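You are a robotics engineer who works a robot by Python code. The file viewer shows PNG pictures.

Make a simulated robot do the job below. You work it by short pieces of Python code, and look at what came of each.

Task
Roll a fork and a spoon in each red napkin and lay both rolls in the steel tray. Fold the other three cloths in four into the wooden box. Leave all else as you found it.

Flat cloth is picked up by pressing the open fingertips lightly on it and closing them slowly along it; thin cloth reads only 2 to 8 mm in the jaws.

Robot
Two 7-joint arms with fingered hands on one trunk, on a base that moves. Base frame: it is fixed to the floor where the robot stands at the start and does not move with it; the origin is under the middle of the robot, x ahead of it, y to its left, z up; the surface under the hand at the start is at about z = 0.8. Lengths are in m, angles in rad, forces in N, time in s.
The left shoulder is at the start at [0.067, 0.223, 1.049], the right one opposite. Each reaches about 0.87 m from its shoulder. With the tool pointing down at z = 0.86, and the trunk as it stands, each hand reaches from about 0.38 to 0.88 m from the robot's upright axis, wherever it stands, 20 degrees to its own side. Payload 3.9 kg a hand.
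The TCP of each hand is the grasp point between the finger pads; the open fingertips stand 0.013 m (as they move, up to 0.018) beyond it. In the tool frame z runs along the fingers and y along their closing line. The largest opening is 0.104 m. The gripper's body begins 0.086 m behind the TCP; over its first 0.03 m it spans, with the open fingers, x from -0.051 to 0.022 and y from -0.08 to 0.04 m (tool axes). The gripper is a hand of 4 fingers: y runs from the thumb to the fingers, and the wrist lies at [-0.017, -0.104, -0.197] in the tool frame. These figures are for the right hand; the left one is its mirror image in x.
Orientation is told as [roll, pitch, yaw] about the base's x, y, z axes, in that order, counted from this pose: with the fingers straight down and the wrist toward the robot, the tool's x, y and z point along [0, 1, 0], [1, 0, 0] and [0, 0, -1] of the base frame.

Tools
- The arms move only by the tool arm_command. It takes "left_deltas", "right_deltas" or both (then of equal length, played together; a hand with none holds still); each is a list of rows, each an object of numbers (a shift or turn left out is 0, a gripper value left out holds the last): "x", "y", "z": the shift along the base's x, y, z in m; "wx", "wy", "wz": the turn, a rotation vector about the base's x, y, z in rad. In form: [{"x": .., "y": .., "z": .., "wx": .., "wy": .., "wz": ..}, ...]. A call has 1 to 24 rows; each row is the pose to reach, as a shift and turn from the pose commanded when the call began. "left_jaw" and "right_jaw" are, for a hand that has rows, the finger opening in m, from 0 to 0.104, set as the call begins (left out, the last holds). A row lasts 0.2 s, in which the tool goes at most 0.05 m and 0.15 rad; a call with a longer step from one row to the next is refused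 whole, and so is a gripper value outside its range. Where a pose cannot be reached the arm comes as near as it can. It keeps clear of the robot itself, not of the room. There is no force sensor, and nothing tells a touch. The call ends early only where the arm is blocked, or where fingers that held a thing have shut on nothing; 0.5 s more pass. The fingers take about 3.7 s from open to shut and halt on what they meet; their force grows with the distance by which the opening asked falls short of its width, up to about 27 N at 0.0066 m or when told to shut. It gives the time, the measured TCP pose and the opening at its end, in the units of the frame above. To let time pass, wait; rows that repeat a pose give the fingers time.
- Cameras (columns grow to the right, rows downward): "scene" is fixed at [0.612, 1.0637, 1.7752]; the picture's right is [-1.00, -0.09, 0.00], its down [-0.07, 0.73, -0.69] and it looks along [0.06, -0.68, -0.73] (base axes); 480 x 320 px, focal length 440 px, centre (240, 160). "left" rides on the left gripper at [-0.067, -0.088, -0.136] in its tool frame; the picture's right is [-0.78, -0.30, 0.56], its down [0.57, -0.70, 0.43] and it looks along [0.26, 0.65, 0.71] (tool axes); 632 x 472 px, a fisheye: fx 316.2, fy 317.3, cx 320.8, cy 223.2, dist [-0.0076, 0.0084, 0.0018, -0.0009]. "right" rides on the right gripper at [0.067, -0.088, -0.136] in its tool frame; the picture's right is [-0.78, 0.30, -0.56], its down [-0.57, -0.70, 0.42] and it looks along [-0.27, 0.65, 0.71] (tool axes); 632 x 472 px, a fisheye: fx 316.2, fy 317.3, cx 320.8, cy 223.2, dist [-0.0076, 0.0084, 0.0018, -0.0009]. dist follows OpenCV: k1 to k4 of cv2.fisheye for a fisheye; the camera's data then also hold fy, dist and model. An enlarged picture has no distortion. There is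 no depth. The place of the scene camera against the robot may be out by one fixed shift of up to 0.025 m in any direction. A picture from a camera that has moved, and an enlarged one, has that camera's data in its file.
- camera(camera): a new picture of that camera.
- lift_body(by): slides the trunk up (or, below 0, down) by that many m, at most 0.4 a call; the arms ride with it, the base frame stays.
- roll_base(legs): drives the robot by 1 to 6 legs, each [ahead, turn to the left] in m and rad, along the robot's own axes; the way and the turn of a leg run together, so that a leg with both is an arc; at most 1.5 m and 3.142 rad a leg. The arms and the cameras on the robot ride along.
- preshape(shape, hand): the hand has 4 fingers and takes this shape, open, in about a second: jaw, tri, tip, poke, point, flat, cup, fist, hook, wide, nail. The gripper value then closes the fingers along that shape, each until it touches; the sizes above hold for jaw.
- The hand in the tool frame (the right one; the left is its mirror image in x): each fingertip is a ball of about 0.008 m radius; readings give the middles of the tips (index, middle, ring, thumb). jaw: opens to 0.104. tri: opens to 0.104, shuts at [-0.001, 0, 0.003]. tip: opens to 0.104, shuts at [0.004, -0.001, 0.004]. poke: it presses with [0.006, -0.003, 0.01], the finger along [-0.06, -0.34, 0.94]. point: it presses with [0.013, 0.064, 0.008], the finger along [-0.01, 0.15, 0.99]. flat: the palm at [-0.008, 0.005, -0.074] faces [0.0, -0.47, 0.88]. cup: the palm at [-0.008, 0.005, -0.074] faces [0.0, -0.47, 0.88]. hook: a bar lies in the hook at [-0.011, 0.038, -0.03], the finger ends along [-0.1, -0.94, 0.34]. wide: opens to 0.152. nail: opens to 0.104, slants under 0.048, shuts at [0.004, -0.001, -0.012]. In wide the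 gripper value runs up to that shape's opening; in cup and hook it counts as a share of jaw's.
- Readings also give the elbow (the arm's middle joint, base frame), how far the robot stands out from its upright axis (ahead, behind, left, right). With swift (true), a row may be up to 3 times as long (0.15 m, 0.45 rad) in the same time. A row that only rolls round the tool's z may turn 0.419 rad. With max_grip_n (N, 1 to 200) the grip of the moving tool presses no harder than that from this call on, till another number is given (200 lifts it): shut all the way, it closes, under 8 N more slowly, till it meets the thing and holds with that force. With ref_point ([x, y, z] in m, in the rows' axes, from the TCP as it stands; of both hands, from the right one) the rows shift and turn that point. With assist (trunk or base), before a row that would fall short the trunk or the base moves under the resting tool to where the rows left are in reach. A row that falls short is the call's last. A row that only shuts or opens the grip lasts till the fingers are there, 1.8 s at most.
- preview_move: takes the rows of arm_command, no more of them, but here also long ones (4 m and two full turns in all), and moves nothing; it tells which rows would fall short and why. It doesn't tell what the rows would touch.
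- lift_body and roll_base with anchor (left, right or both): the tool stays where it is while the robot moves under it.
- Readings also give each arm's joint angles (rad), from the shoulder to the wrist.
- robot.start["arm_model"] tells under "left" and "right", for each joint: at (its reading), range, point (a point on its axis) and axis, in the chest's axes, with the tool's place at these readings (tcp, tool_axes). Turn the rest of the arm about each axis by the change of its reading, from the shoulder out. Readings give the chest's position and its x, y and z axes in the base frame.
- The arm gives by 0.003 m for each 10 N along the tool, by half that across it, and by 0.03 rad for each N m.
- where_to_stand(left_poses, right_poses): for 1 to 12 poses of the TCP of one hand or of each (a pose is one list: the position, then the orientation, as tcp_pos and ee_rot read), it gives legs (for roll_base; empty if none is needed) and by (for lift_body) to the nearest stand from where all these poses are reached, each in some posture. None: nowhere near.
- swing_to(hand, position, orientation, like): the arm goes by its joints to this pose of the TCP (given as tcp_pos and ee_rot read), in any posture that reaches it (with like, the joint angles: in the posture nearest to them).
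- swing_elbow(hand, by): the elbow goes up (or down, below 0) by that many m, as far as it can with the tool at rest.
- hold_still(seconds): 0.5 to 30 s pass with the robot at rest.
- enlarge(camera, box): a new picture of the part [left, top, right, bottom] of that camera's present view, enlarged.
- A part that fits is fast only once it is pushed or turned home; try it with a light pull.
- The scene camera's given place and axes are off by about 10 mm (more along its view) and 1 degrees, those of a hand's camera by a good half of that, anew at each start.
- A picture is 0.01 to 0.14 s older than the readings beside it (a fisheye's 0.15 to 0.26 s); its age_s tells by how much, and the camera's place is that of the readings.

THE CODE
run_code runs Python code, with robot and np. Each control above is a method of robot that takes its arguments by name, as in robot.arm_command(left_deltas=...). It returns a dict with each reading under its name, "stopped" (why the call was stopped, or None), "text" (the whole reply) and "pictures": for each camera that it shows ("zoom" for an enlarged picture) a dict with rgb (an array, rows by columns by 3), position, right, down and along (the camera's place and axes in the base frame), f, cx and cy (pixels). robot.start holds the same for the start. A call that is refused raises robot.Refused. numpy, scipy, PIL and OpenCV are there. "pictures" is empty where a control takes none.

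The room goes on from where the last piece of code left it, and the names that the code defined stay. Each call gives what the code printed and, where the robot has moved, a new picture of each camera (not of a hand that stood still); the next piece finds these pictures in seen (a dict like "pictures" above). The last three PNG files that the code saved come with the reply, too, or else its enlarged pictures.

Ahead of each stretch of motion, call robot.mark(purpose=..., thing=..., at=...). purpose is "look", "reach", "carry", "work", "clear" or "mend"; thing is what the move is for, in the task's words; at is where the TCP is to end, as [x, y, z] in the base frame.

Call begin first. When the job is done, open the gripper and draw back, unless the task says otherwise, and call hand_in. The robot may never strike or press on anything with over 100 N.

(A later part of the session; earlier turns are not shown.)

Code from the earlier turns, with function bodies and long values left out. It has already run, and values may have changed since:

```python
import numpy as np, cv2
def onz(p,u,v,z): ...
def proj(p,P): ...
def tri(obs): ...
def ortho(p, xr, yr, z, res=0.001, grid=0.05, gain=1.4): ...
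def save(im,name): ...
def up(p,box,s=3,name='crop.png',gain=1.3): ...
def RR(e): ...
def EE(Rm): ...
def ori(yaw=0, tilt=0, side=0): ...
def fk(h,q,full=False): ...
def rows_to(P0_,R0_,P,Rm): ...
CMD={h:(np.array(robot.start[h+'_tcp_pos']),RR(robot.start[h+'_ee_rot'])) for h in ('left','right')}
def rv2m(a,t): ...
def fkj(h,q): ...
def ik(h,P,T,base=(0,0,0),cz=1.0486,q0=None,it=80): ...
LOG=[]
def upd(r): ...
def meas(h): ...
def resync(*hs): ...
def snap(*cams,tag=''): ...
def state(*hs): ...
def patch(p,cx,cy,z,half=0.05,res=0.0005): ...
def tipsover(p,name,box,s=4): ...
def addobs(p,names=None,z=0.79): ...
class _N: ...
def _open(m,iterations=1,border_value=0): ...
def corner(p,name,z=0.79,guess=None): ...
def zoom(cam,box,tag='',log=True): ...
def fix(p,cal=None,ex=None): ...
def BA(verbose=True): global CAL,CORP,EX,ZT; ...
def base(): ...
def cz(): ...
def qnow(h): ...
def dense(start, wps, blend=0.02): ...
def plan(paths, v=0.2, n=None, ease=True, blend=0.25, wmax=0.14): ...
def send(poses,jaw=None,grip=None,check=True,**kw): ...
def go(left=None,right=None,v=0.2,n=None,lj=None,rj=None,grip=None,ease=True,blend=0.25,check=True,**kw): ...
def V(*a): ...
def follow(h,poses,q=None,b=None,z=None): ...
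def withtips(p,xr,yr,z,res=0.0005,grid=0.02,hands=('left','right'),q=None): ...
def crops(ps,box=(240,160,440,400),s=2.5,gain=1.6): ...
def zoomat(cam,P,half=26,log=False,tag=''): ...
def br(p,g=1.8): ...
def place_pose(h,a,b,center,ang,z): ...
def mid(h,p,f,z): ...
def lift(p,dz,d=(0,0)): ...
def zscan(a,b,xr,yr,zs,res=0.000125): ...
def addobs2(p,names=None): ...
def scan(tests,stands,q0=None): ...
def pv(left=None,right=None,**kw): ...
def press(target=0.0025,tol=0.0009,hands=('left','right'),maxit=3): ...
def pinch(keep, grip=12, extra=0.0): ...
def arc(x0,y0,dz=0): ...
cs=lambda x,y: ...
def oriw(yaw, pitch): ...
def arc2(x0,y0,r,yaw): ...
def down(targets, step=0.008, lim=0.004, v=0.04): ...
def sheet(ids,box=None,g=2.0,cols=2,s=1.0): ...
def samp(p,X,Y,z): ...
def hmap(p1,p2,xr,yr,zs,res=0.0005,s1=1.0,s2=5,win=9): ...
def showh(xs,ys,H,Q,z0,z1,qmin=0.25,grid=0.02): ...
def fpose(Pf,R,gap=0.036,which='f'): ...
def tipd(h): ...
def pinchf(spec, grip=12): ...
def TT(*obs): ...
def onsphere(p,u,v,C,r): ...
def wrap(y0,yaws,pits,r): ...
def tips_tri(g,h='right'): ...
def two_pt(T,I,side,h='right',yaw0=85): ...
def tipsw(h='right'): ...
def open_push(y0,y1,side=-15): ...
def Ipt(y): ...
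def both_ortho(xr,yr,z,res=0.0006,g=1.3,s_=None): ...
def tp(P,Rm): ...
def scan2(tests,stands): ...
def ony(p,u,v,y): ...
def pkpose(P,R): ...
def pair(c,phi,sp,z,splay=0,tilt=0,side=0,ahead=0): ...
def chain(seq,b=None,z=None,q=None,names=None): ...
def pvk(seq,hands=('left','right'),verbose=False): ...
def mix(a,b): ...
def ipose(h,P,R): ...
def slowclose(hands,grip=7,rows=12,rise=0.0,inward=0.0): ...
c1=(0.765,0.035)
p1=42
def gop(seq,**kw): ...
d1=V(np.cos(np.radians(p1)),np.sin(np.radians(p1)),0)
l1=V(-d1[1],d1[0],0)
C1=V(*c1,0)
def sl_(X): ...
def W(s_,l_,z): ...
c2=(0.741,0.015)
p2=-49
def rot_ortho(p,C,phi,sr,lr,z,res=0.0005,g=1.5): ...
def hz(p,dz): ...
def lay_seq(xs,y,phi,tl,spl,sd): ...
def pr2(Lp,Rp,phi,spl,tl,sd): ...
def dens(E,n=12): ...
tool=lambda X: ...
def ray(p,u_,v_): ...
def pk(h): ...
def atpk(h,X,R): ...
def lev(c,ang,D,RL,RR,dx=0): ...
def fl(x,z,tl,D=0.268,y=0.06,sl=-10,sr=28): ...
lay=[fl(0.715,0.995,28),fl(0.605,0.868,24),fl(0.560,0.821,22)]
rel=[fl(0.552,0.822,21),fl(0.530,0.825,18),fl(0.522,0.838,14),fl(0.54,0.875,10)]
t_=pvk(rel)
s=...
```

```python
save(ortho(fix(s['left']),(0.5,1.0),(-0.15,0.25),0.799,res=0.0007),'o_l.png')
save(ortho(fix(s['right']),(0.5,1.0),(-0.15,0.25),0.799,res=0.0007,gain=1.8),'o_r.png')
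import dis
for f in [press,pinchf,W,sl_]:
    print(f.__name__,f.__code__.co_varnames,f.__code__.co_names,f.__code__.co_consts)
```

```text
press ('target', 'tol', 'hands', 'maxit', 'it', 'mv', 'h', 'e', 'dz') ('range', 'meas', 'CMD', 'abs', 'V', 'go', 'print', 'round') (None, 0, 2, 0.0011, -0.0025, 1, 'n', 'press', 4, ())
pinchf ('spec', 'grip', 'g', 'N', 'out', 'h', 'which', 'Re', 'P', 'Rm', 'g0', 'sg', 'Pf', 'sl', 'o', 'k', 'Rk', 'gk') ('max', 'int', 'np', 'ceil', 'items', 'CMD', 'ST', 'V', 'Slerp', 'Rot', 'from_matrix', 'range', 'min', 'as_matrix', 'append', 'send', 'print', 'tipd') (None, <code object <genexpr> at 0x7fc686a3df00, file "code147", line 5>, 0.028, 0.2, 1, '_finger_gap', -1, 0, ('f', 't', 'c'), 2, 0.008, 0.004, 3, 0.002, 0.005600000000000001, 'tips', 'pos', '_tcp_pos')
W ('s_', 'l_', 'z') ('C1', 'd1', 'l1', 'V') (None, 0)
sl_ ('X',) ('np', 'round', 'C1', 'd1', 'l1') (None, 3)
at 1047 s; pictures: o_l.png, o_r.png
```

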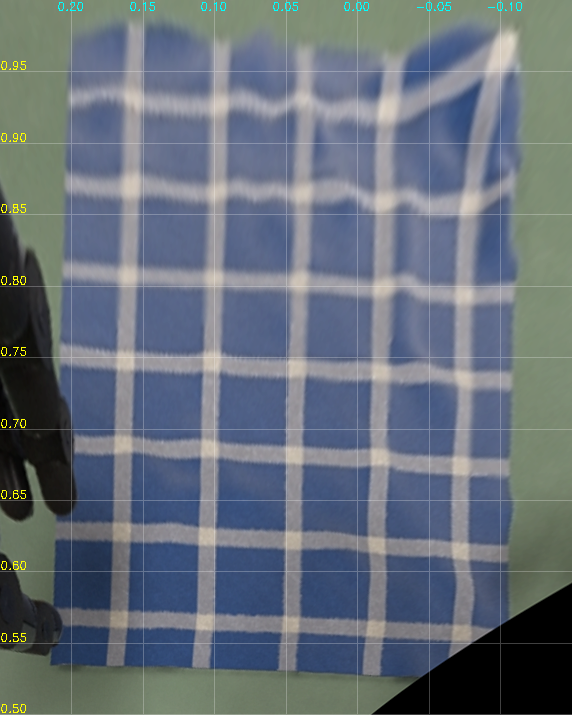

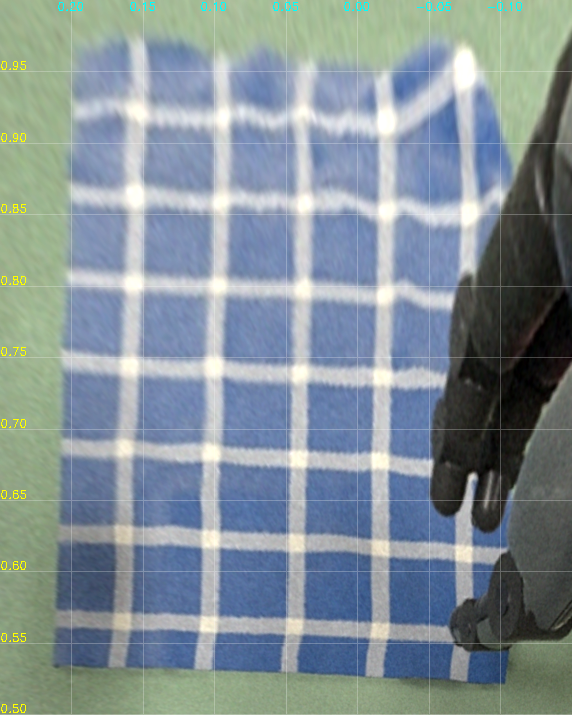

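```python
print(len(LOG), type(LOG[-1]), list(LOG[-1].keys()) if hasattr(LOG[-1],'keys') else len(LOG[-1]))
e=LOG[-1]
for k,v_ in e.items():
    if k!='rgb': print(k,str(v_)[:300])
```

```text
882 <class 'dict'> ['position', 'right', 'down', 'along', 'f', 'cx', 'cy', 'fy', 'dist', 'model', 'age_s', 'rgb', 'cam', 'tag', 'tcp', 'tips', 'shape', 'base', 'id']
position [ 0.4277 -0.0855  1.011 ]
right [ 0.2712 -0.9457  0.179 ]
down [-0.5804 -0.309  -0.7534]
along [ 0.7679  0.1005 -0.6327]
f 316.2
cx 320.8
cy 223.2
fy 317.3
dist [-0.0076  0.0084  0.0018 -0.0009]
model fisheye
age_s 0.196
cam right
tag 
tcp (array([ 0.5406, -0.0802,  0.8769]), array([[-0.082 ,  0.9851,  0.1514],
       [ 0.8845,  0.002 ,  0.4665],
       [ 0.4592,  0.1721, -0.8715]]))
tips [[ 0.0087  0.0254  0.0042]
 [-0.0112  0.025   0.0039]
 [-0.0301 -0.0075 -0.0541]
 [ 0.0006 -0.0266  0.003 ]]
shape tri
base [0.2308, -0.0775, 0.007]
id 881
at 1047 s; pictures: none, as the robot has not moved
```

```python
def eul(R):
    from scipy.optimize import least_squares
    f=lambda a:(ori(*a)-R).ravel()
    return least_squares(f,[0,0,0]).x.round(1)
last=None
for e in LOG[640:]:
    if e['cam'] in('left','right') and e.get('tcp') is not None and e['tcp'][0][2]<0.83:
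        key=(e['cam'],tuple(e['tcp'][0].round(3)))
        if key!=last: print(e['id'],e['cam'],e['tcp'][0],eul(e['tcp'][1]),round(e['tips'][0][1]-e['tips'][3][1],4))
        last=key
```

```text
657 right [ 0.8797 -0.5721  0.8155] [20.1 14.   0.2] 0.0043
659 right [ 0.8238 -0.605   0.8153] [20.1 14.   0.2] 0.0043
660 right [ 0.8654 -0.5984  0.8153] [20.1 14.   0.2] 0.0043
673 left [0.8811 0.285  0.8104] [-45.    0.3  10.1] 0.0611
674 right [0.8555 0.1454 0.8135] [40.  -0.  -9.8] 0.0621
675 left [0.8811 0.285  0.8104] [-45.    0.3  10.1] 0.0611
676 right [0.8555 0.1454 0.8135] [40.  -0.  -9.8] 0.0621
677 left [0.8811 0.285  0.8104] [-45.    0.3  10.1] 0.0611
678 right [0.8555 0.1454 0.8135] [40.  -0.  -9.8] 0.0621
680 left [0.8753 0.3147 0.8104] [-45.    0.5  10.1] 0.0629
681 right [0.8261 0.1351 0.8129] [39.9  0.2 -9.8] 0.0621
682 left [0.8753 0.3147 0.8104] [-45.    0.5  10.1] 0.0629
683 right [0.8261 0.1351 0.8129] [39.9  0.2 -9.8] 0.0621
684 left [0.839  0.3744 0.8099] [-55.3   0.5  10. ] 0.0626
689 left [0.8622 0.3195 0.8214] [-57.2   7.9   0.1] 0.0523
691 left [0.8741 0.3003 0.8105] [-54.9   1.1   0.3] 0.0136
701 left [0.8168 0.3276 0.8272] [-78.    4.1  -0. ] 0.0689
703 left [0.8061 0.3018 0.8099] [-93.2   0.1   0.2] 0.0183
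740 left [0.585  0.1771 0.8254] [-65.2   0.2  -3.9] 0.0148
741 right [ 0.5745 -0.0581  0.8281] [ 9.8 31.9 -5. ] 0.0124
748 left [0.7499 0.2055 0.8103] [3.2 0.2 0.3] 0.0096
749 right [ 0.7623 -0.0452  0.8119] [3.  0.2 0.1] 0.0096
756 left [0.753  0.2079 0.8102] [3.2 0.2 0.4] 0.0156
757 right [ 0.7683 -0.0482  0.8128] [3.  0.2 0.1] 0.0165
765 left [0.6074 0.067  0.8217] [42.1 33.8  0. ] 0.0156
766 right [ 0.7809 -0.1256  0.8214] [42.  33.9  0.2] 0.0186
771 left [0.6074 0.067  0.8217] [42.1 33.8  0. ] 0.0156
777 right [ 0.7808 -0.1255  0.821 ] [42.  34.1  0. ] 0.0186
780 left [0.7548 0.2072 0.8271] [-49.9   0.1  10. ] 0.0632
781 right [ 0.7811 -0.1254  0.8211] [42.  34.1  0. ] 0.0186
782 left [0.7548 0.2072 0.8271] [-49.9   0.1  10. ] 0.0632
784 left [0.7013 0.2191 0.8115] [-46.2   0.3  10.1] 0.064
785 right [ 0.7808 -0.1256  0.8212] [42.  34.1  0. ] 0.0186
790 left [0.7954 0.0594 0.8111] [-54.1   1.3  -7.3] 0.0744
791 right [ 0.6948 -0.0323  0.8139] [-43.9   1.7   7.6] 0.0761
792 left [0.8121 0.0358 0.812 ] [-54.1   1.5  -7.1] 0.0163
793 right [ 0.7152 -0.0514  0.8149] [-43.7   1.4   7.6] 0.0167
794 left [0.8121 0.0358 0.812 ] [-54.1   1.5  -7.1] 0.0163
795 right [ 0.7152 -0.0514  0.8149] [-43.7   1.4   7.6] 0.0167
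824 left [0.9008 0.4812 0.8247] [ 94.9   0.1 -30.2] 0.0571
825 left [0.8995 0.4999 0.8244] [ 95.    0.1 -30.2] 0.013
877 left [0.5619 0.1978 0.825 ] [  0.2  22.1 -10.1] 0.0126
878 right [ 0.5593 -0.0801  0.8224] [-0.1 22.1 27.9] 0.0129
at 1047 s; pictures: none, as the robot has not moved
```

```python
cb=(0.7465,0.0485); pb=-3; spb=0.263
seq=[pair((0.63,0.052),-1.5,0.27,0.885,0,5,5),pair(cb,pb,spb,0.84)]
seq[0]['right']=(seq[0]['right'][0],ori(-1.5,5,14))
pv(left=[q_['left'] for q_ in seq]+[pair(cb,pb,spb,0.808)['left']],right=[q_['right'] for q_ in seq]+[pair(cb,pb,spb,0.808)['right']])
robot.mark(purpose='reach',thing='blue cloth: centre line for the first fold',at=[cb[0],cb[1],0.808])
r=gop(seq,v=0.16,lj=0.058,rj=0.058)
state()
s=snap('scene','left','right')
save(withtips(s['left'],(0.66,0.86),(0.08,0.25),0.799,hands=('left',)),'o_l.png')
save(withtips(s['right'],(0.66,0.86),(-0.15,0.02),0.799,hands=('right',)),'o_r.png')
print(tipsw('left'),tipsw('right'))
```

```text
8 every row is in reach
t 1049.4 stopped None base [0.2308, -0.0775, 0.007] chest z 1.2105
left pos [0.7539, 0.1791, 0.8399] err [ 0.0005 -0.0007 -0.0001] rot [0.002, 0.0, -0.052] gap 0.056 q [0.325, 1.276, -0.876, 2.108, 0.429, -0.89, 1.126] elb [0.3809, 0.4071, 1.1209]
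   tips [[-0.0098, 0.0367, 0.0033], [0.0106, 0.0366, 0.0041], [0.0301, -0.0073, -0.054], [0.0001, -0.0369, 0.0032]]
right pos [0.7396, -0.0838, 0.8399] err [-0.     -0.001  -0.0001] rot [-0.002, -0.002, -0.052] gap 0.0572 q [0.698, 0.595, -1.241, 1.941, 0.19, -1.478, 1.494] elb [0.5069, -0.4191, 1.029]
   tips [[0.0101, 0.0366, 0.0044], [-0.0114, 0.0366, 0.004], [-0.0301, -0.0075, -0.0541], [-0.0005, -0.0379, 0.004]]
Traceback (most recent call last):
  File "code415", line 9, in <module>
    save(withtips(s['left'],(0.66,0.86),(0.08,0.25),0.799,hands=('left',)),'o_l.png')
         ~~~~~~~~^^^^^^^^^^^^^^^^^^^^^^^^^^^^^^^^^^^^^^^^^^^^^^^^^^^^^^^^^
  File "code19", line 3, in withtips
    im=ortho(q or F(p),xr,yr,z,res=res,grid=grid)
                  ~^^^
TypeError: 'numpy.ndarray' object is not callable
at 1049 s; pictures: scene, right, left
```

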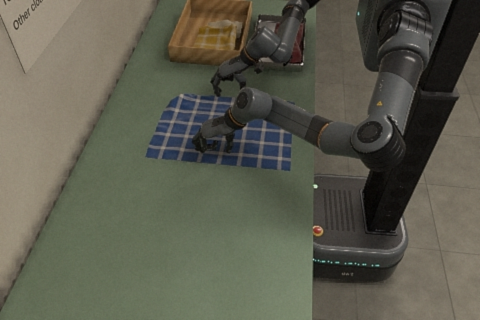

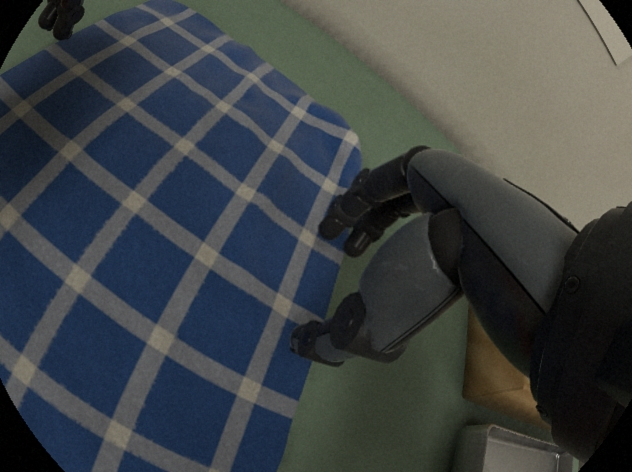

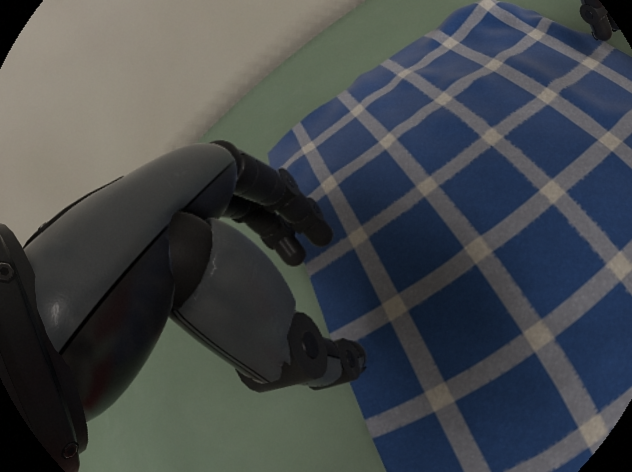

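```python
save(withtips(s['left'],(0.66,0.86),(0.08,0.25),0.799,hands=('left',),q=fix(s['left'])),'o_l.png')
save(withtips(s['right'],(0.66,0.86),(-0.15,0.02),0.799,hands=('right',),q=fix(s['right'])),'o_r.png')
print(tipsw('left'),tipsw('right'))
```

```text
{'index': array([0.79  , 0.1674, 0.8366]), 'middle': array([0.791 , 0.1878, 0.8358]), 'ring': array([0.7482, 0.2094, 0.894 ]), 'thumb': array([0.7171, 0.1811, 0.8367])} {'index': array([ 0.7767, -0.0756,  0.8356]), 'middle': array([ 0.7756, -0.0971,  0.836 ]), 'ring': array([ 0.7304, -0.1134,  0.894 ]), 'thumb': array([ 0.7017, -0.0823,  0.8358])}
at 1049 s; pictures: o_l.png, o_r.png
```

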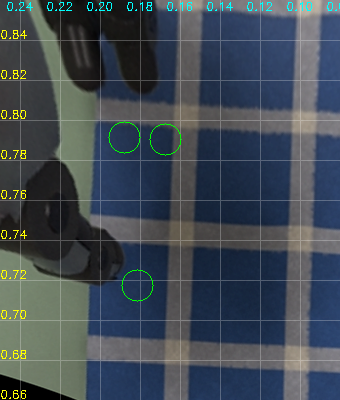

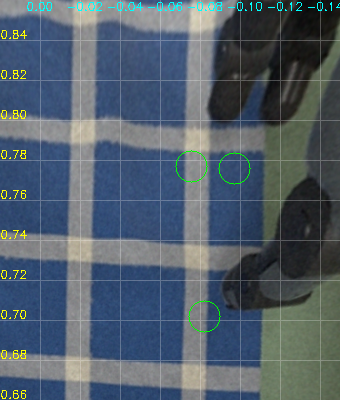

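```python
cb=(0.7447,0.048)
t0=pair(cb,pb,spb,0.816); t1=pair(cb,pb,spb,0.807); t1['right']=(t1['right'][0]+V(0,0,0.002),t1['right'][1])
r=gop([t0,t1],v=0.05)
state()
press()
state()
```

```text
t 1050.9 stopped None base [0.2308, -0.0775, 0.007] chest z 1.21
left pos [0.7518, 0.1785, 0.8095] err [ 0.0002 -0.0008  0.0025] rot [0.004, -0.003, -0.052] gap 0.0562 q [0.291, 1.213, -0.901, 2.04, 0.347, -0.855, 1.134] elb [0.3781, 0.4, 1.101]
   tips [[-0.0098, 0.0367, 0.0033], [0.0111, 0.036, 0.0038], [0.0301, -0.0073, -0.054], [0.0006, -0.0378, 0.0024]]
right pos [0.7377, -0.084, 0.8115] err [-0.0001 -0.0007  0.0025] rot [0.0, -0.005, -0.052] gap 0.0572 q [0.681, 0.586, -1.286, 1.885, 0.15, -1.417, 1.527] elb [0.5021, -0.4178, 1.0229]
   tips [[0.0101, 0.0366, 0.0044], [-0.0107, 0.0373, 0.0028], [-0.0301, -0.0075, -0.0541], [-0.0005, -0.0379, 0.004]]
press {'left': (np.float64(0.8095), np.float64(0.0025)), 'right': (np.float64(0.8115), np.float64(0.0025))}
t 1050.9 stopped None base [0.2308, -0.0775, 0.007] chest z 1.21
left pos [0.7518, 0.1785, 0.8095] err [ 0.0002 -0.0008  0.0025] rot [0.004, -0.003, -0.052] gap 0.0562 q [0.291, 1.213, -0.901, 2.04, 0.347, -0.855, 1.134] elb [0.3781, 0.4, 1.101]
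   tips [[-0.0098, 0.0367, 0.0033], [0.0111, 0.036, 0.0038], [0.0301, -0.0073, -0.054], [0.0006, -0.0378, 0.0024]]
right pos [0.7377, -0.084, 0.8115] err [-0.0001 -0.0007  0.0025] rot [0.0, -0.005, -0.052] gap 0.0572 q [0.681, 0.586, -1.286, 1.885, 0.15, -1.417, 1.527] elb [0.5021, -0.4178, 1.0229]
   tips [[0.0101, 0.0366, 0.0044], [-0.0107, 0.0373, 0.0028], [-0.0301, -0.0075, -0.0541], [-0.0005, -0.0379, 0.004]]
at 1051 s; pictures: scene, right, left
```

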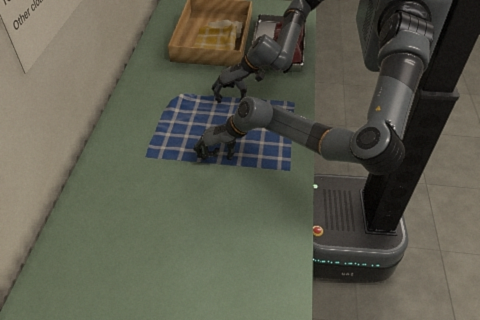

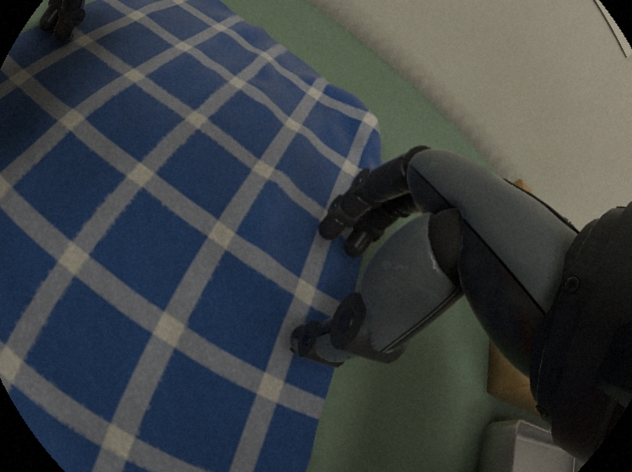

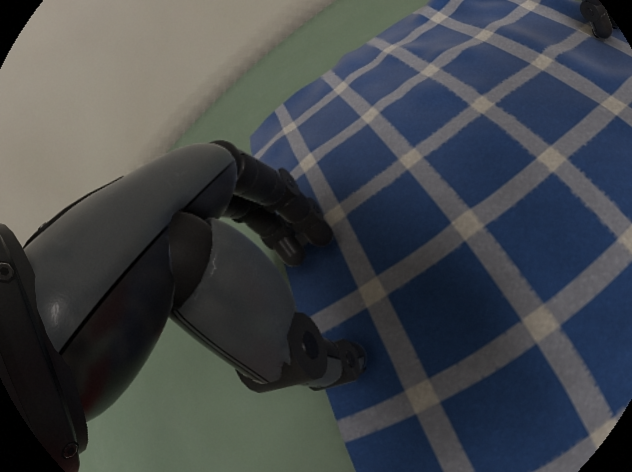

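```python
robot.mark(purpose='work',thing='blue cloth: pinch the centre line',at=[cb[0]+0.028,cb[1],0.809])
pinchf({'left':('f',None),'right':('f',None)},grip=10)
state()
zl=zoom('left',[250,190,430,370]); zr=zoom('right',[210,190,390,370])
save(br(zl,1.9),'z_l.png'); save(br(zr,2.2),'z_r.png')
s=snap('scene')
save(ortho(fix(s['scene']),(0.48,1.05),(-0.2,0.3),0.799,res=0.0009),'o.png')
```

```text
left tips (np.float64(0.0147), np.float64(0.0124)) pos [0.779, 0.1769, 0.81]
right tips (np.float64(0.0139), np.float64(0.0133)) pos [0.7649, -0.0853, 0.8123]
t 1053.8 stopped None base [0.2308, -0.0775, 0.007] chest z 1.2098
left pos [0.779, 0.1769, 0.81] err [ 0.0004 -0.001   0.003 ] rot [0.004, -0.003, -0.052] gap 0.0 q [0.367, 1.157, -0.915, 1.958, 0.405, -0.859, 1.08] elb [0.3971, 0.3911, 1.093]
   tips [[-0.0069, 0.0028, 0.0042], [0.0112, 0.0005, 0.0035], [0.0293, -0.0073, -0.0559], [0.0009, -0.0119, 0.0039]]
right pos [0.7649, -0.0853, 0.8123] err [-0.0005 -0.0005  0.0033] rot [0.004, -0.004, -0.052] gap 0.0 q [0.712, 0.567, -1.257, 1.806, 0.19, -1.37, 1.489] elb [0.5099, -0.411, 1.0281]
   tips [[0.0076, 0.0013, 0.0038], [-0.011, 0.0007, 0.0032], [-0.0298, -0.0071, -0.0559], [-0.0001, -0.0126, 0.0039]]
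at 1054 s; pictures: scene, right, left, z_l.png, z_r.png, o.png
```

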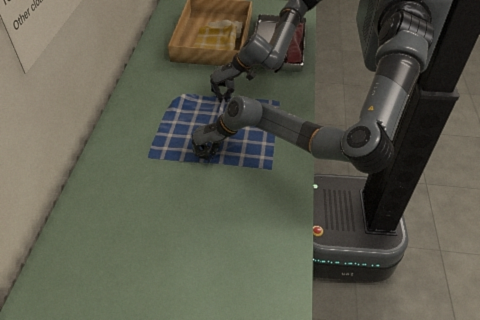

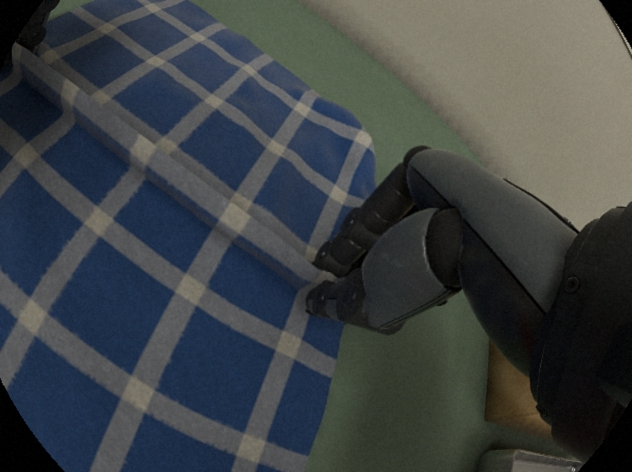

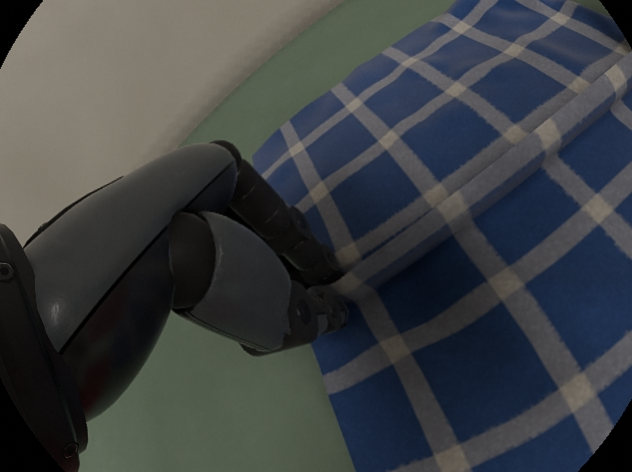

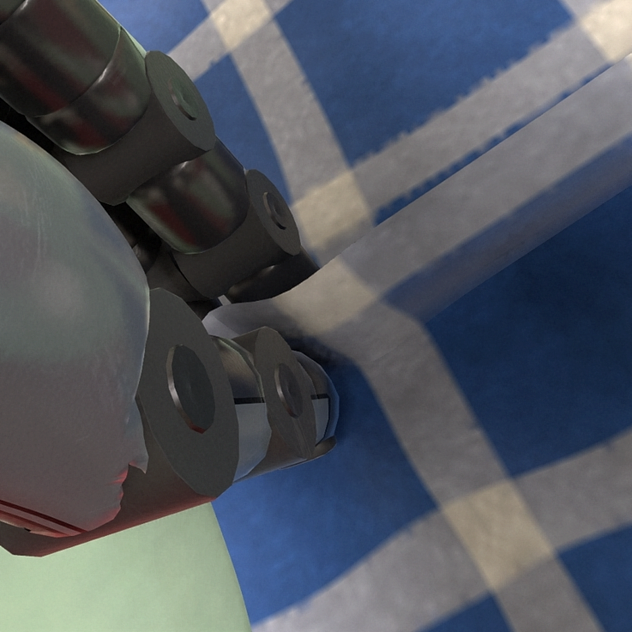

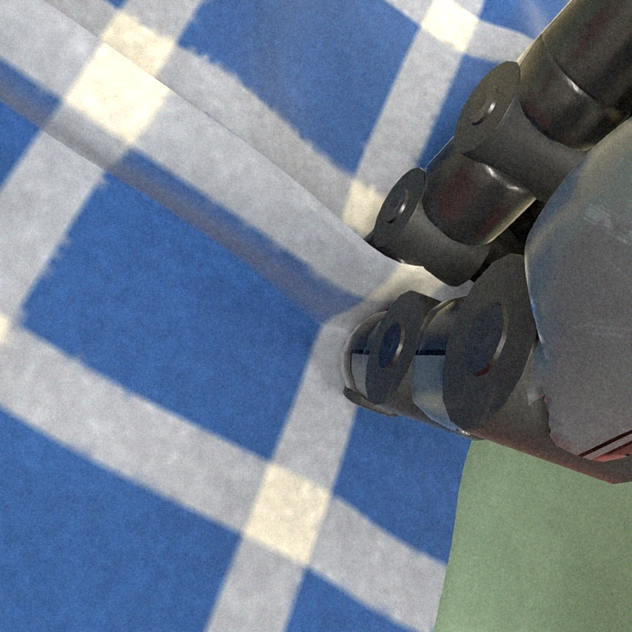

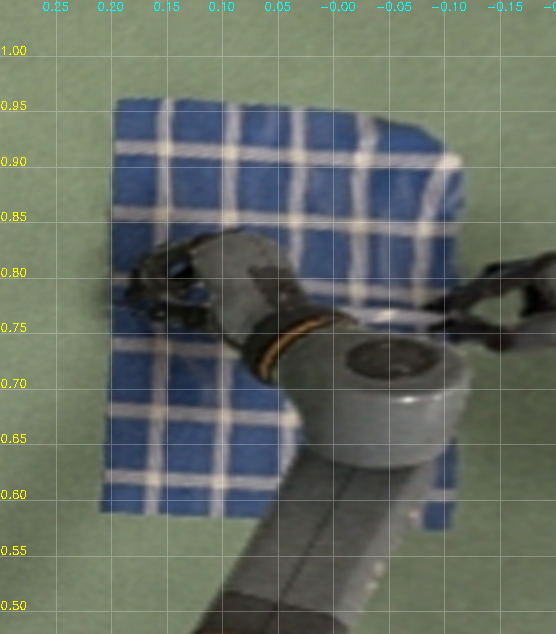

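```python
cc=0.5*(CMD['left'][0]+CMD['right'][0]); spb=float(np.linalg.norm((CMD['left'][0]-CMD['right'][0])[:2])); print(cc,spb)
c0=(cc[0],cc[1])
seq=[pair(c0,-3,spb,0.85),pair(c0,3,spb,0.94,0,3),pair(c0,15,spb,1.025,0,10,0,0.02),pair(c1,32,spb,1.04,0,20,0,0.10),pair(c1,42,spb,1.02,0,26,0,0.18)]
lay=[pair(c1,42,spb,z,0,tl,0,a) for a,z,tl in [(0.155,0.987,27),(0.07,0.965,29),(-0.01,0.893,31),(-0.07,0.836,33),(-0.095,0.821,34)]]
print(pvk(seq+lay))
robot.mark(purpose='work',thing='blue cloth: first fold',at=[float(x) for x in 0.5*(lay[-1]['left'][0]+lay[-1]['right'][0])])
r=gop(seq,v=0.12,grip=12,n=22)
state(); print(tipd('left'),tipd('right'))
robot.hold_still(seconds=1.0)
s=snap('scene','left','right')
zs=zoom('scene',[100,40,240,180]); save(br(zs,1.5),'z_s.png')
```

```text
[0.772  0.0466 0.808 ] 0.2630004752847417
every row is in reach
t 1059.0 stopped None base [0.2308, -0.0775, 0.007] chest z 1.2103
left pos [0.8118, 0.2528, 1.0198] err [ 0.001  -0.0004 -0.0002] rot [0.002, -0.461, 0.733] gap 0.0 q [0.579, 1.258, -0.859, 2.175, 0.131, -1.648, 1.73] elb [0.4269, 0.3969, 1.142]
   tips [[-0.0069, 0.0028, 0.0042], [0.0112, 0.0005, 0.0035], [0.0303, -0.0038, -0.0637], [0.0014, -0.0109, 0.0034]]
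right pos [0.9868, 0.057, 1.0201] err [ 0.     -0.0007  0.0001] rot [0.002, -0.452, 0.73] gap 0.0 q [1.232, 0.332, -1.096, 1.114, 0.799, -0.513, 0.485] elb [0.5999, -0.3071, 1.1392]
   tips [[0.0071, 0.0018, 0.0039], [-0.0111, 0.0023, 0.0051], [-0.0301, -0.004, -0.0651], [-0.0009, -0.0123, 0.0041]]
(np.float64(0.0137), np.float64(0.0114)) (np.float64(0.0141), np.float64(0.0146))
at 1060 s; pictures: scene, right, left, z_s.png
```

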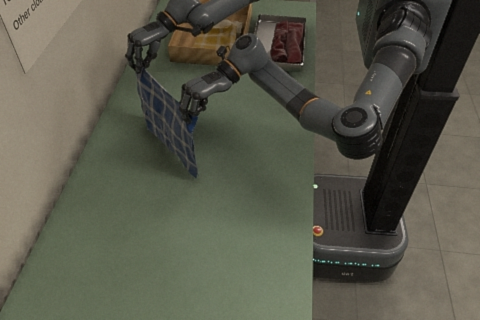

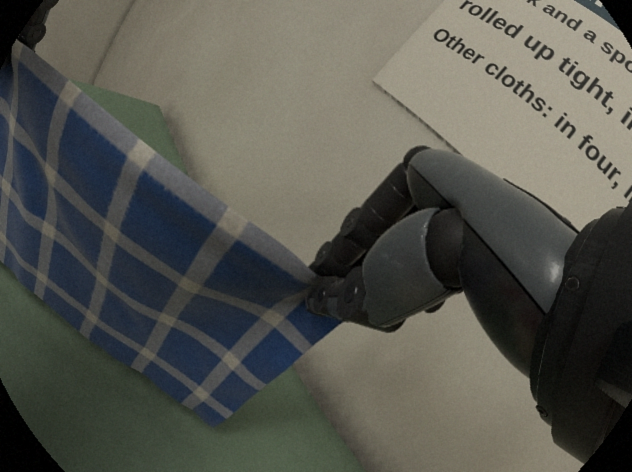

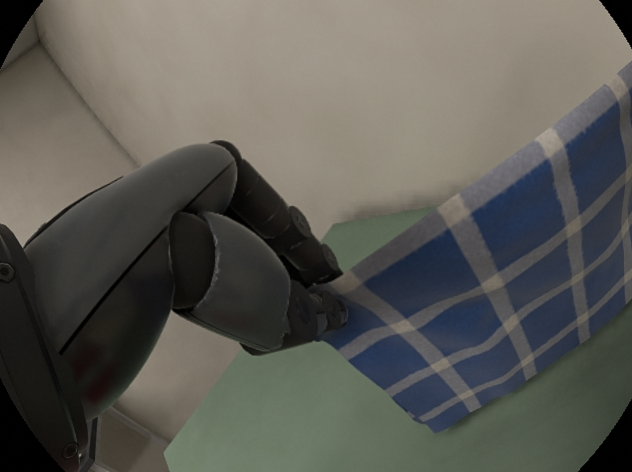

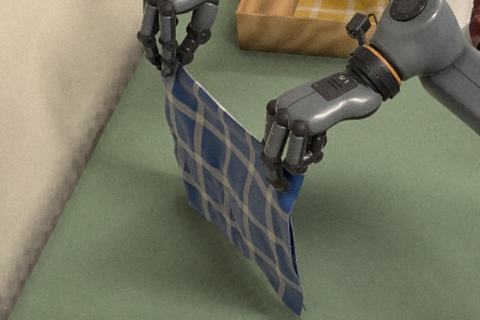

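```python
print(TT((s['left'],436,432),(zs,301,316)), TT((s['right'],219,427),(zs,189,205)))
```

```text
(array([0.8034, 0.2923, 0.8355]), [0.0089, 0.0089]) (array([1.0149, 0.0515, 0.7941]), [0.026, 0.026])
at 1060 s; pictures: none, as the robot has not moved
```

```python
def onplane(p,u_,v_,P0,nn):
    p=fix(p); a=onz(p,u_,v_,0.8); o=np.array(p['position']); d=a-o
    return o+d*((P0-o)@nn)/(d@nn)
P0=CMD['left'][0]
for cam,uv in [('left',(436,432)),('left',(475,409)),('left',(531,378)),('left',(586,340)),('right',(219,427)),('right',(138,369)),('right',(84,334))]:
    print(cam,uv,onplane(s[cam],*uv,P0-0.003*d1,d1))
zl=zoom('left',[390,370,490,460]); zr=zoom('right',[170,370,270,460]); save(br(zl,2),'z_l.png'); save(br(zr,2.4),'z_r.png')
zs=zoom('scene',[160,120,220,190]); save(br(zs,1.5),'z_s.png')
```

```text
left (436, 432) [0.8013 0.2592 0.8882]
left (475, 409) [0.8217 0.2365 0.8924]
left (531, 378) [0.8475 0.2079 0.8962]
left (586, 340) [0.8715 0.1813 0.9052]
right (219, 427) [0.9992 0.0394 0.8621]
right (138, 369) [0.949  0.0952 0.883 ]
right (84, 334) [0.9222 0.125  0.8913]
at 1060 s; pictures: z_l.png, z_r.png, z_s.png
```

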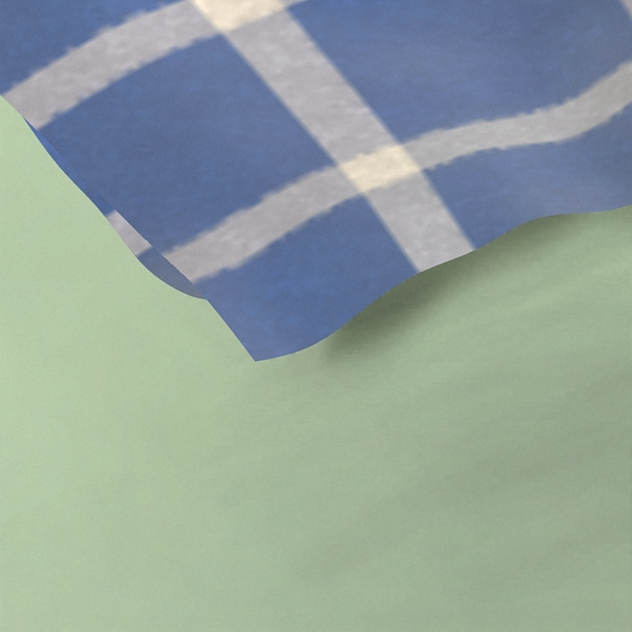

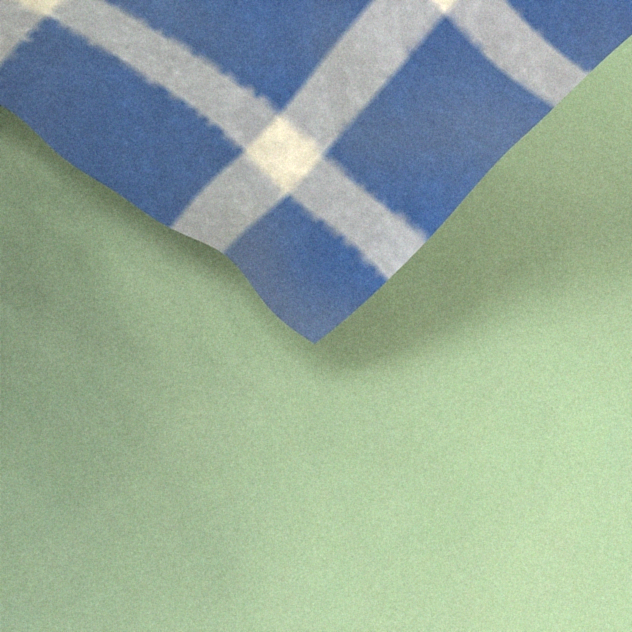

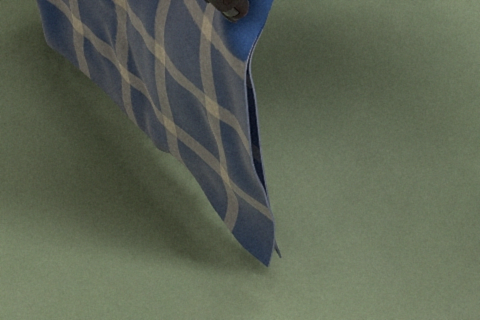

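```python
X,e=TT((zl,254,360),(zs,281,259)); print(X,e,sl_(X))
for uv in [(45,45),(52,50)]: 
    X,e=TT((zr,315,342),(zs,*uv)); print(X,e,sl_(X))
print(C1, sl_(CMD['left'][0]), sl_(CMD['right'][0]))
```

```text
[0.7913 0.273  0.8183] [0.0009, 0.0009] [0.179 0.159]
[1.0119 0.0322 0.7611] [0.0094, 0.0094] [ 0.182 -0.167]
[1.0097 0.0327 0.7589] [0.0125, 0.0125] [ 0.18  -0.165]
[0.765 0.035 0.   ] [0.18  0.132] [ 0.18  -0.132]
at 1060 s; pictures: none, as the robot has not moved
```

```python
lay=[pair(c1,42,spb,z,0,tl,0,a) for a,z,tl in [(0.155,1.005,27),(0.07,0.978,29),(-0.01,0.897,31),(-0.07,0.837,33),(-0.097,0.821,34)]]
r=gop(lay,v=0.09)
state(); print(tipd('left'),tipd('right'))
s=snap('scene','left','right')
zs=zoom('scene',[130,70,290,200]); save(br(zs,1.5),'z_s.png')
save(rot_ortho(fix(zs),C1,42,(-0.15,0.2),(-0.22,0.22),0.80),'o.png')
```

```text
t 1064.8 stopped None base [0.2309, -0.0775, 0.007] chest z 1.2105
left pos [0.6051, 0.0672, 0.8213] err [ 0.0002 -0.0006  0.0003] rot [-0.002, -0.592, 0.738] gap 0.0 q [0.007, 0.524, -1.23, 1.927, -0.986, -1.906, 1.85] elb [0.3109, 0.2622, 0.9461]
   tips [[-0.0069, 0.0028, 0.0042], [0.0112, 0.0005, 0.0035], [0.0303, -0.0038, -0.0637], [0.0014, -0.0109, 0.0034]]
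right pos [0.7809, -0.1283, 0.8207] err [-0.     -0.0007 -0.0003] rot [0.003, -0.595, 0.729] gap 0.0 q [0.154, 0.709, -0.822, 1.792, -0.009, -0.155, 0.628] elb [0.369, -0.4739, 0.9831]
   tips [[0.0071, 0.0018, 0.0039], [-0.0111, 0.0023, 0.0051], [-0.0301, -0.004, -0.0651], [-0.0009, -0.0123, 0.0041]]
(np.float64(0.0137), np.float64(0.0114)) (np.float64(0.0141), np.float64(0.0146))
at 1065 s; pictures: scene, right, left, z_s.png, o.png
```

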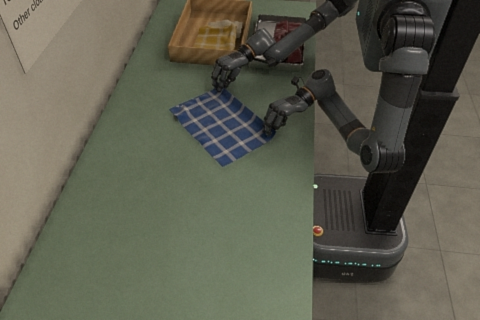

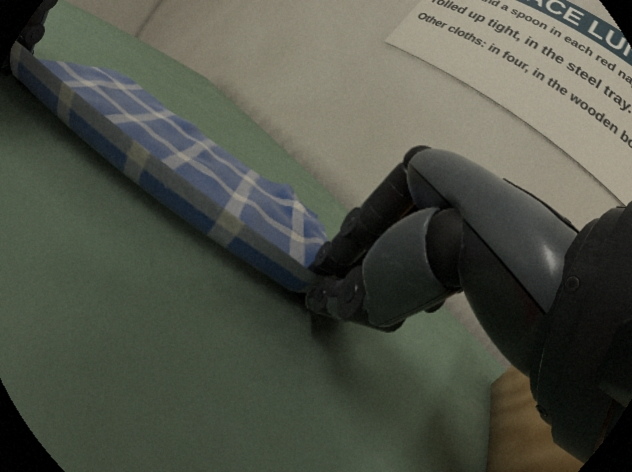

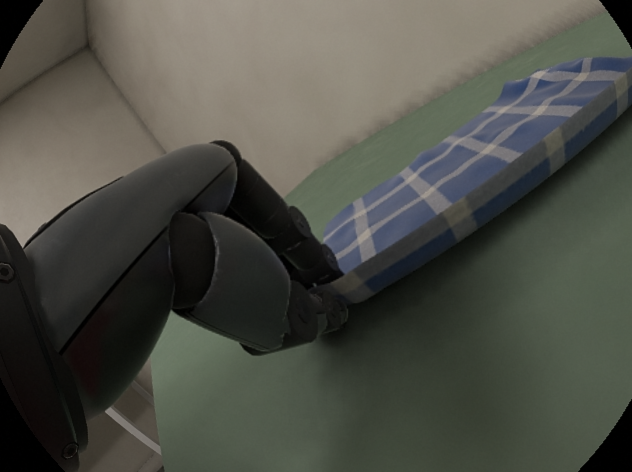

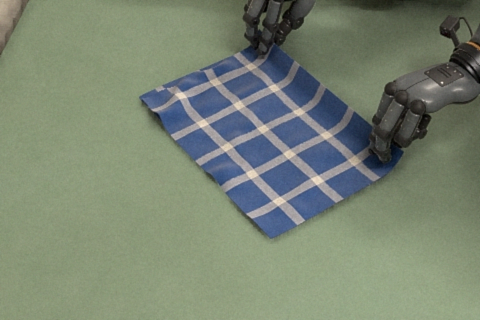

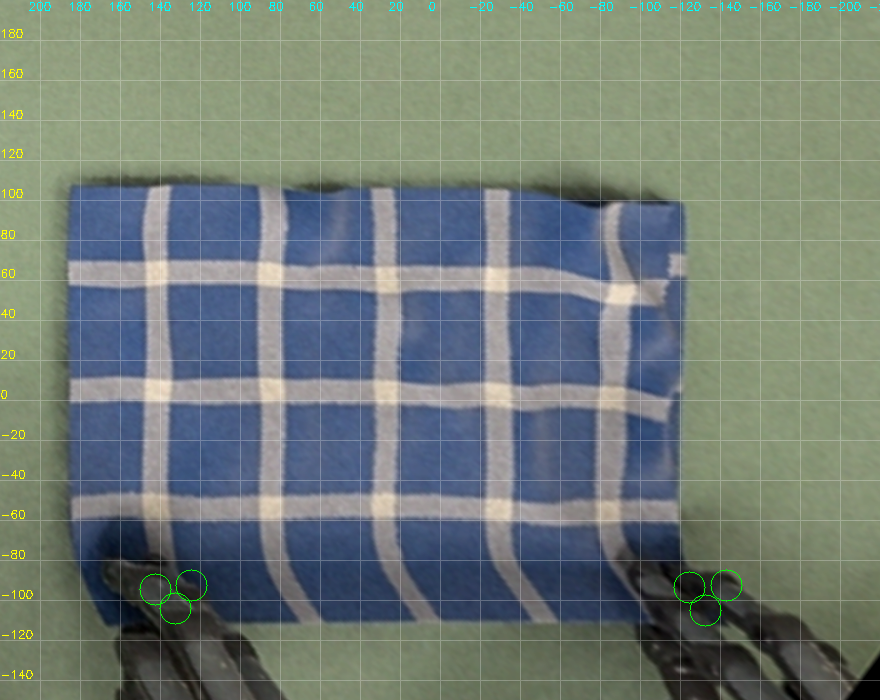

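```python
rel=[pair(c1,42,spb,z,0,tl,0,a) for a,z,tl in [(-0.101,0.823,32),(-0.108,0.829,27),(-0.112,0.843,20),(-0.10,0.885,14)]]
print(pvk(rel))
robot.mark(purpose='clear',thing='blue cloth: let go of the first fold',at=[float(x) for x in 0.5*(rel[-1]['left'][0]+rel[-1]['right'][0])])
r=gop(rel,n=12,lj=0.04,rj=0.04)
state()
s=snap('scene','left','right')
zs=zoom('scene',[130,70,290,200]); save(br(zs,1.5),'z_s.png')
save(rot_ortho(zs,C1,42,(-0.15,0.2),(-0.22,0.22),0.80),'o.png')
save(rot_ortho(s['right'],C1,42,(-0.15,0.2),(-0.22,0.22),0.802,g=2),'o_r.png')
```

```text
every row is in reach
t 1067.7 stopped None base [0.2308, -0.0775, 0.007] chest z 1.2105
left pos [0.6031, 0.0654, 0.8855] err [ 0.0004 -0.0004  0.0005] rot [0.001, -0.251, 0.731] gap 0.0402 q [-0.284, 0.227, -0.888, 2.227, -0.979, -1.726, 1.306] elb [0.2311, 0.181, 0.9298]
   tips [[-0.0095, 0.0279, 0.0042], [0.0117, 0.0283, 0.0037], [0.0298, -0.0069, -0.0545], [0.0001, -0.0298, 0.0028]]
right pos [0.7783, -0.1301, 0.8849] err [-0.0004 -0.0005 -0.0001] rot [-0.002, -0.248, 0.731] gap 0.0402 q [0.599, 0.991, -1.059, 2.059, 0.464, -0.651, 0.686] elb [0.4619, -0.5159, 1.082]
   tips [[0.0091, 0.0273, 0.0042], [-0.0105, 0.0269, 0.0035], [-0.0304, -0.0067, -0.0542], [0.0008, -0.0291, 0.0025]]
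at 1068 s; pictures: scene, right, left, z_s.png, o.png, o_r.png
```

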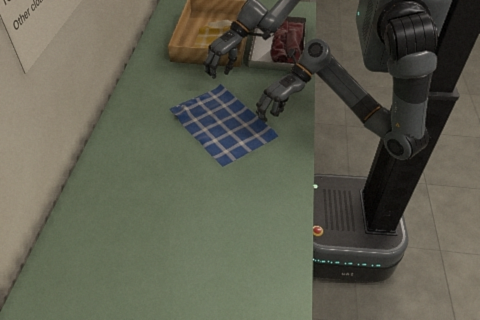

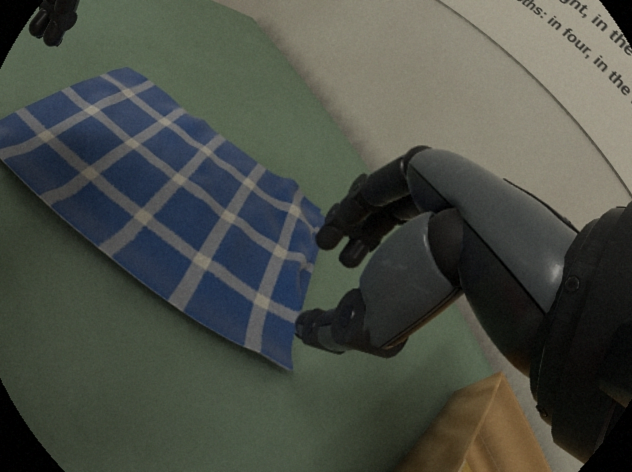

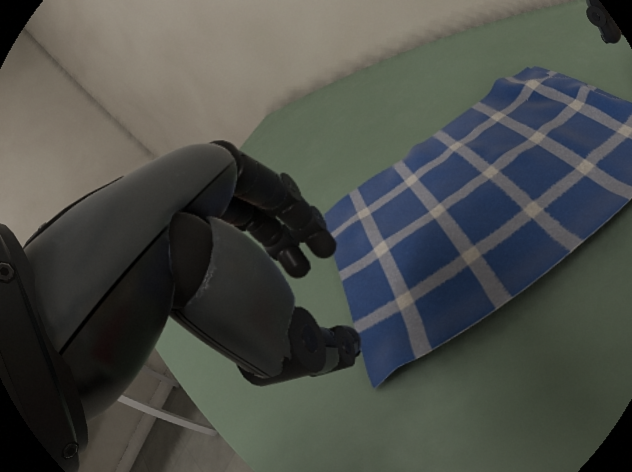

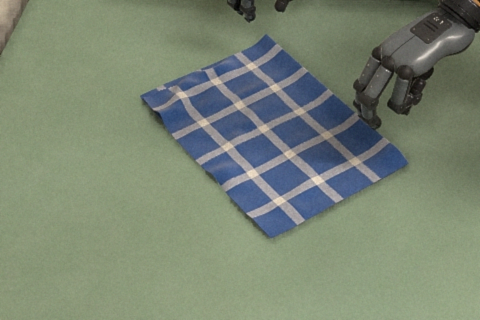

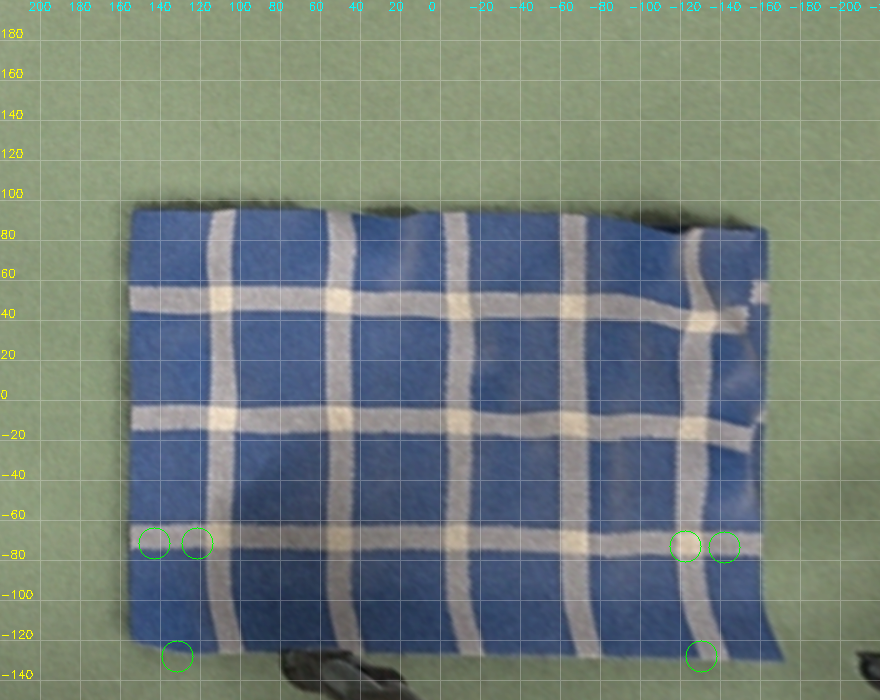

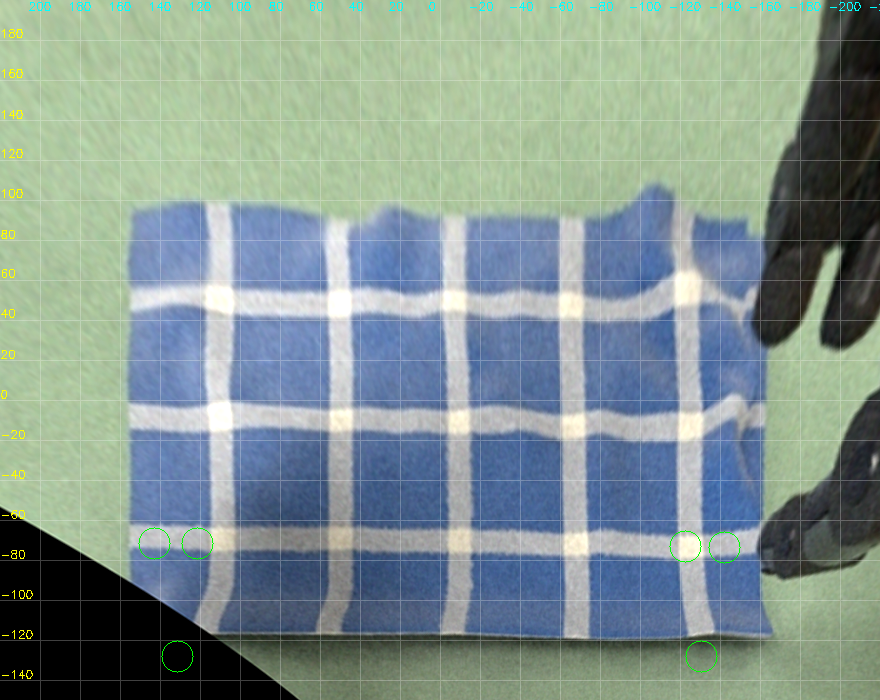

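```python
c2b=(0.758,0.0248); p2b=-48.7; sp2=0.14
seq=[pair((0.715,-0.012),22,0.24,0.895,1,9,2),pair((0.738,0.008),-2,0.205,0.89,2.5,5,4),pair((0.752,0.02),-27,0.17,0.872,4,2.5,6),pair(c2b,p2b,sp2,0.842,5,1.5,7.5)]
pv(left=[q_['left'] for q_ in seq]+[pair(c2b,p2b,sp2,0.808,5,1.5,7.5)['left']],right=[q_['right'] for q_ in seq]+[pair(c2b,p2b,sp2,0.808,5,1.5,7.5)['right']])
```

```text
15 every row is in reach
at 1068 s; pictures: scene
```

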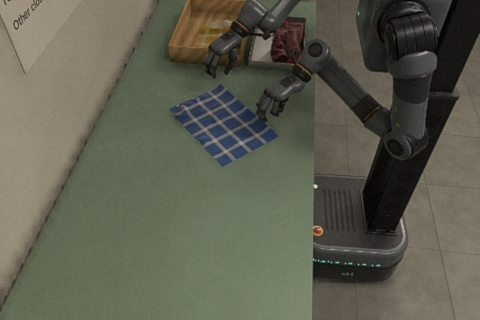

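```python
robot.mark(purpose='reach',thing='blue cloth: middle line for the second fold',at=[c2b[0],c2b[1],0.81])
r=gop(seq,v=0.14,lj=0.058,rj=0.058)
state()
s=snap('scene','left','right')
save(rot_ortho(s['left'],C1,42,(-0.15,0.13),(-0.18,0.18),0.802,g=1.8),'o_l.png')
save(rot_ortho(s['right'],C1,42,(-0.15,0.13),(-0.18,0.18),0.802,g=2),'o_r.png')
```

```text
t 1071.0 stopped None base [0.2308, -0.0775, 0.007] chest z 1.2099
left pos [0.8109, 0.0702, 0.8424] err [ 0.0003 -0.0008  0.0004] rot [-0.126, -0.028, -0.939] gap 0.055 q [0.419, 0.627, -0.421, 1.686, 1.124, -1.203, -0.393] elb [0.4451, 0.291, 1.004]
   tips [[-0.0097, 0.036, 0.0032], [0.0113, 0.0357, 0.0038], [0.0298, -0.0069, -0.0545], [0.0002, -0.0369, 0.0032]]
right pos [0.7048, -0.0223, 0.842] err [-0.0006 -0.0009  0.    ] rot [0.128, -0.024, -0.757] gap 0.0552 q [0.52, 0.089, -1.14, 1.655, -0.169, -1.932, 1.96] elb [0.4609, -0.2889, 0.9629]
   tips [[0.0094, 0.0376, 0.0043], [-0.0113, 0.0374, 0.0038], [-0.0304, -0.0067, -0.0542], [0.0, -0.0366, 0.0023]]
at 1071 s; pictures: scene, right, left, o_l.png, o_r.png
```

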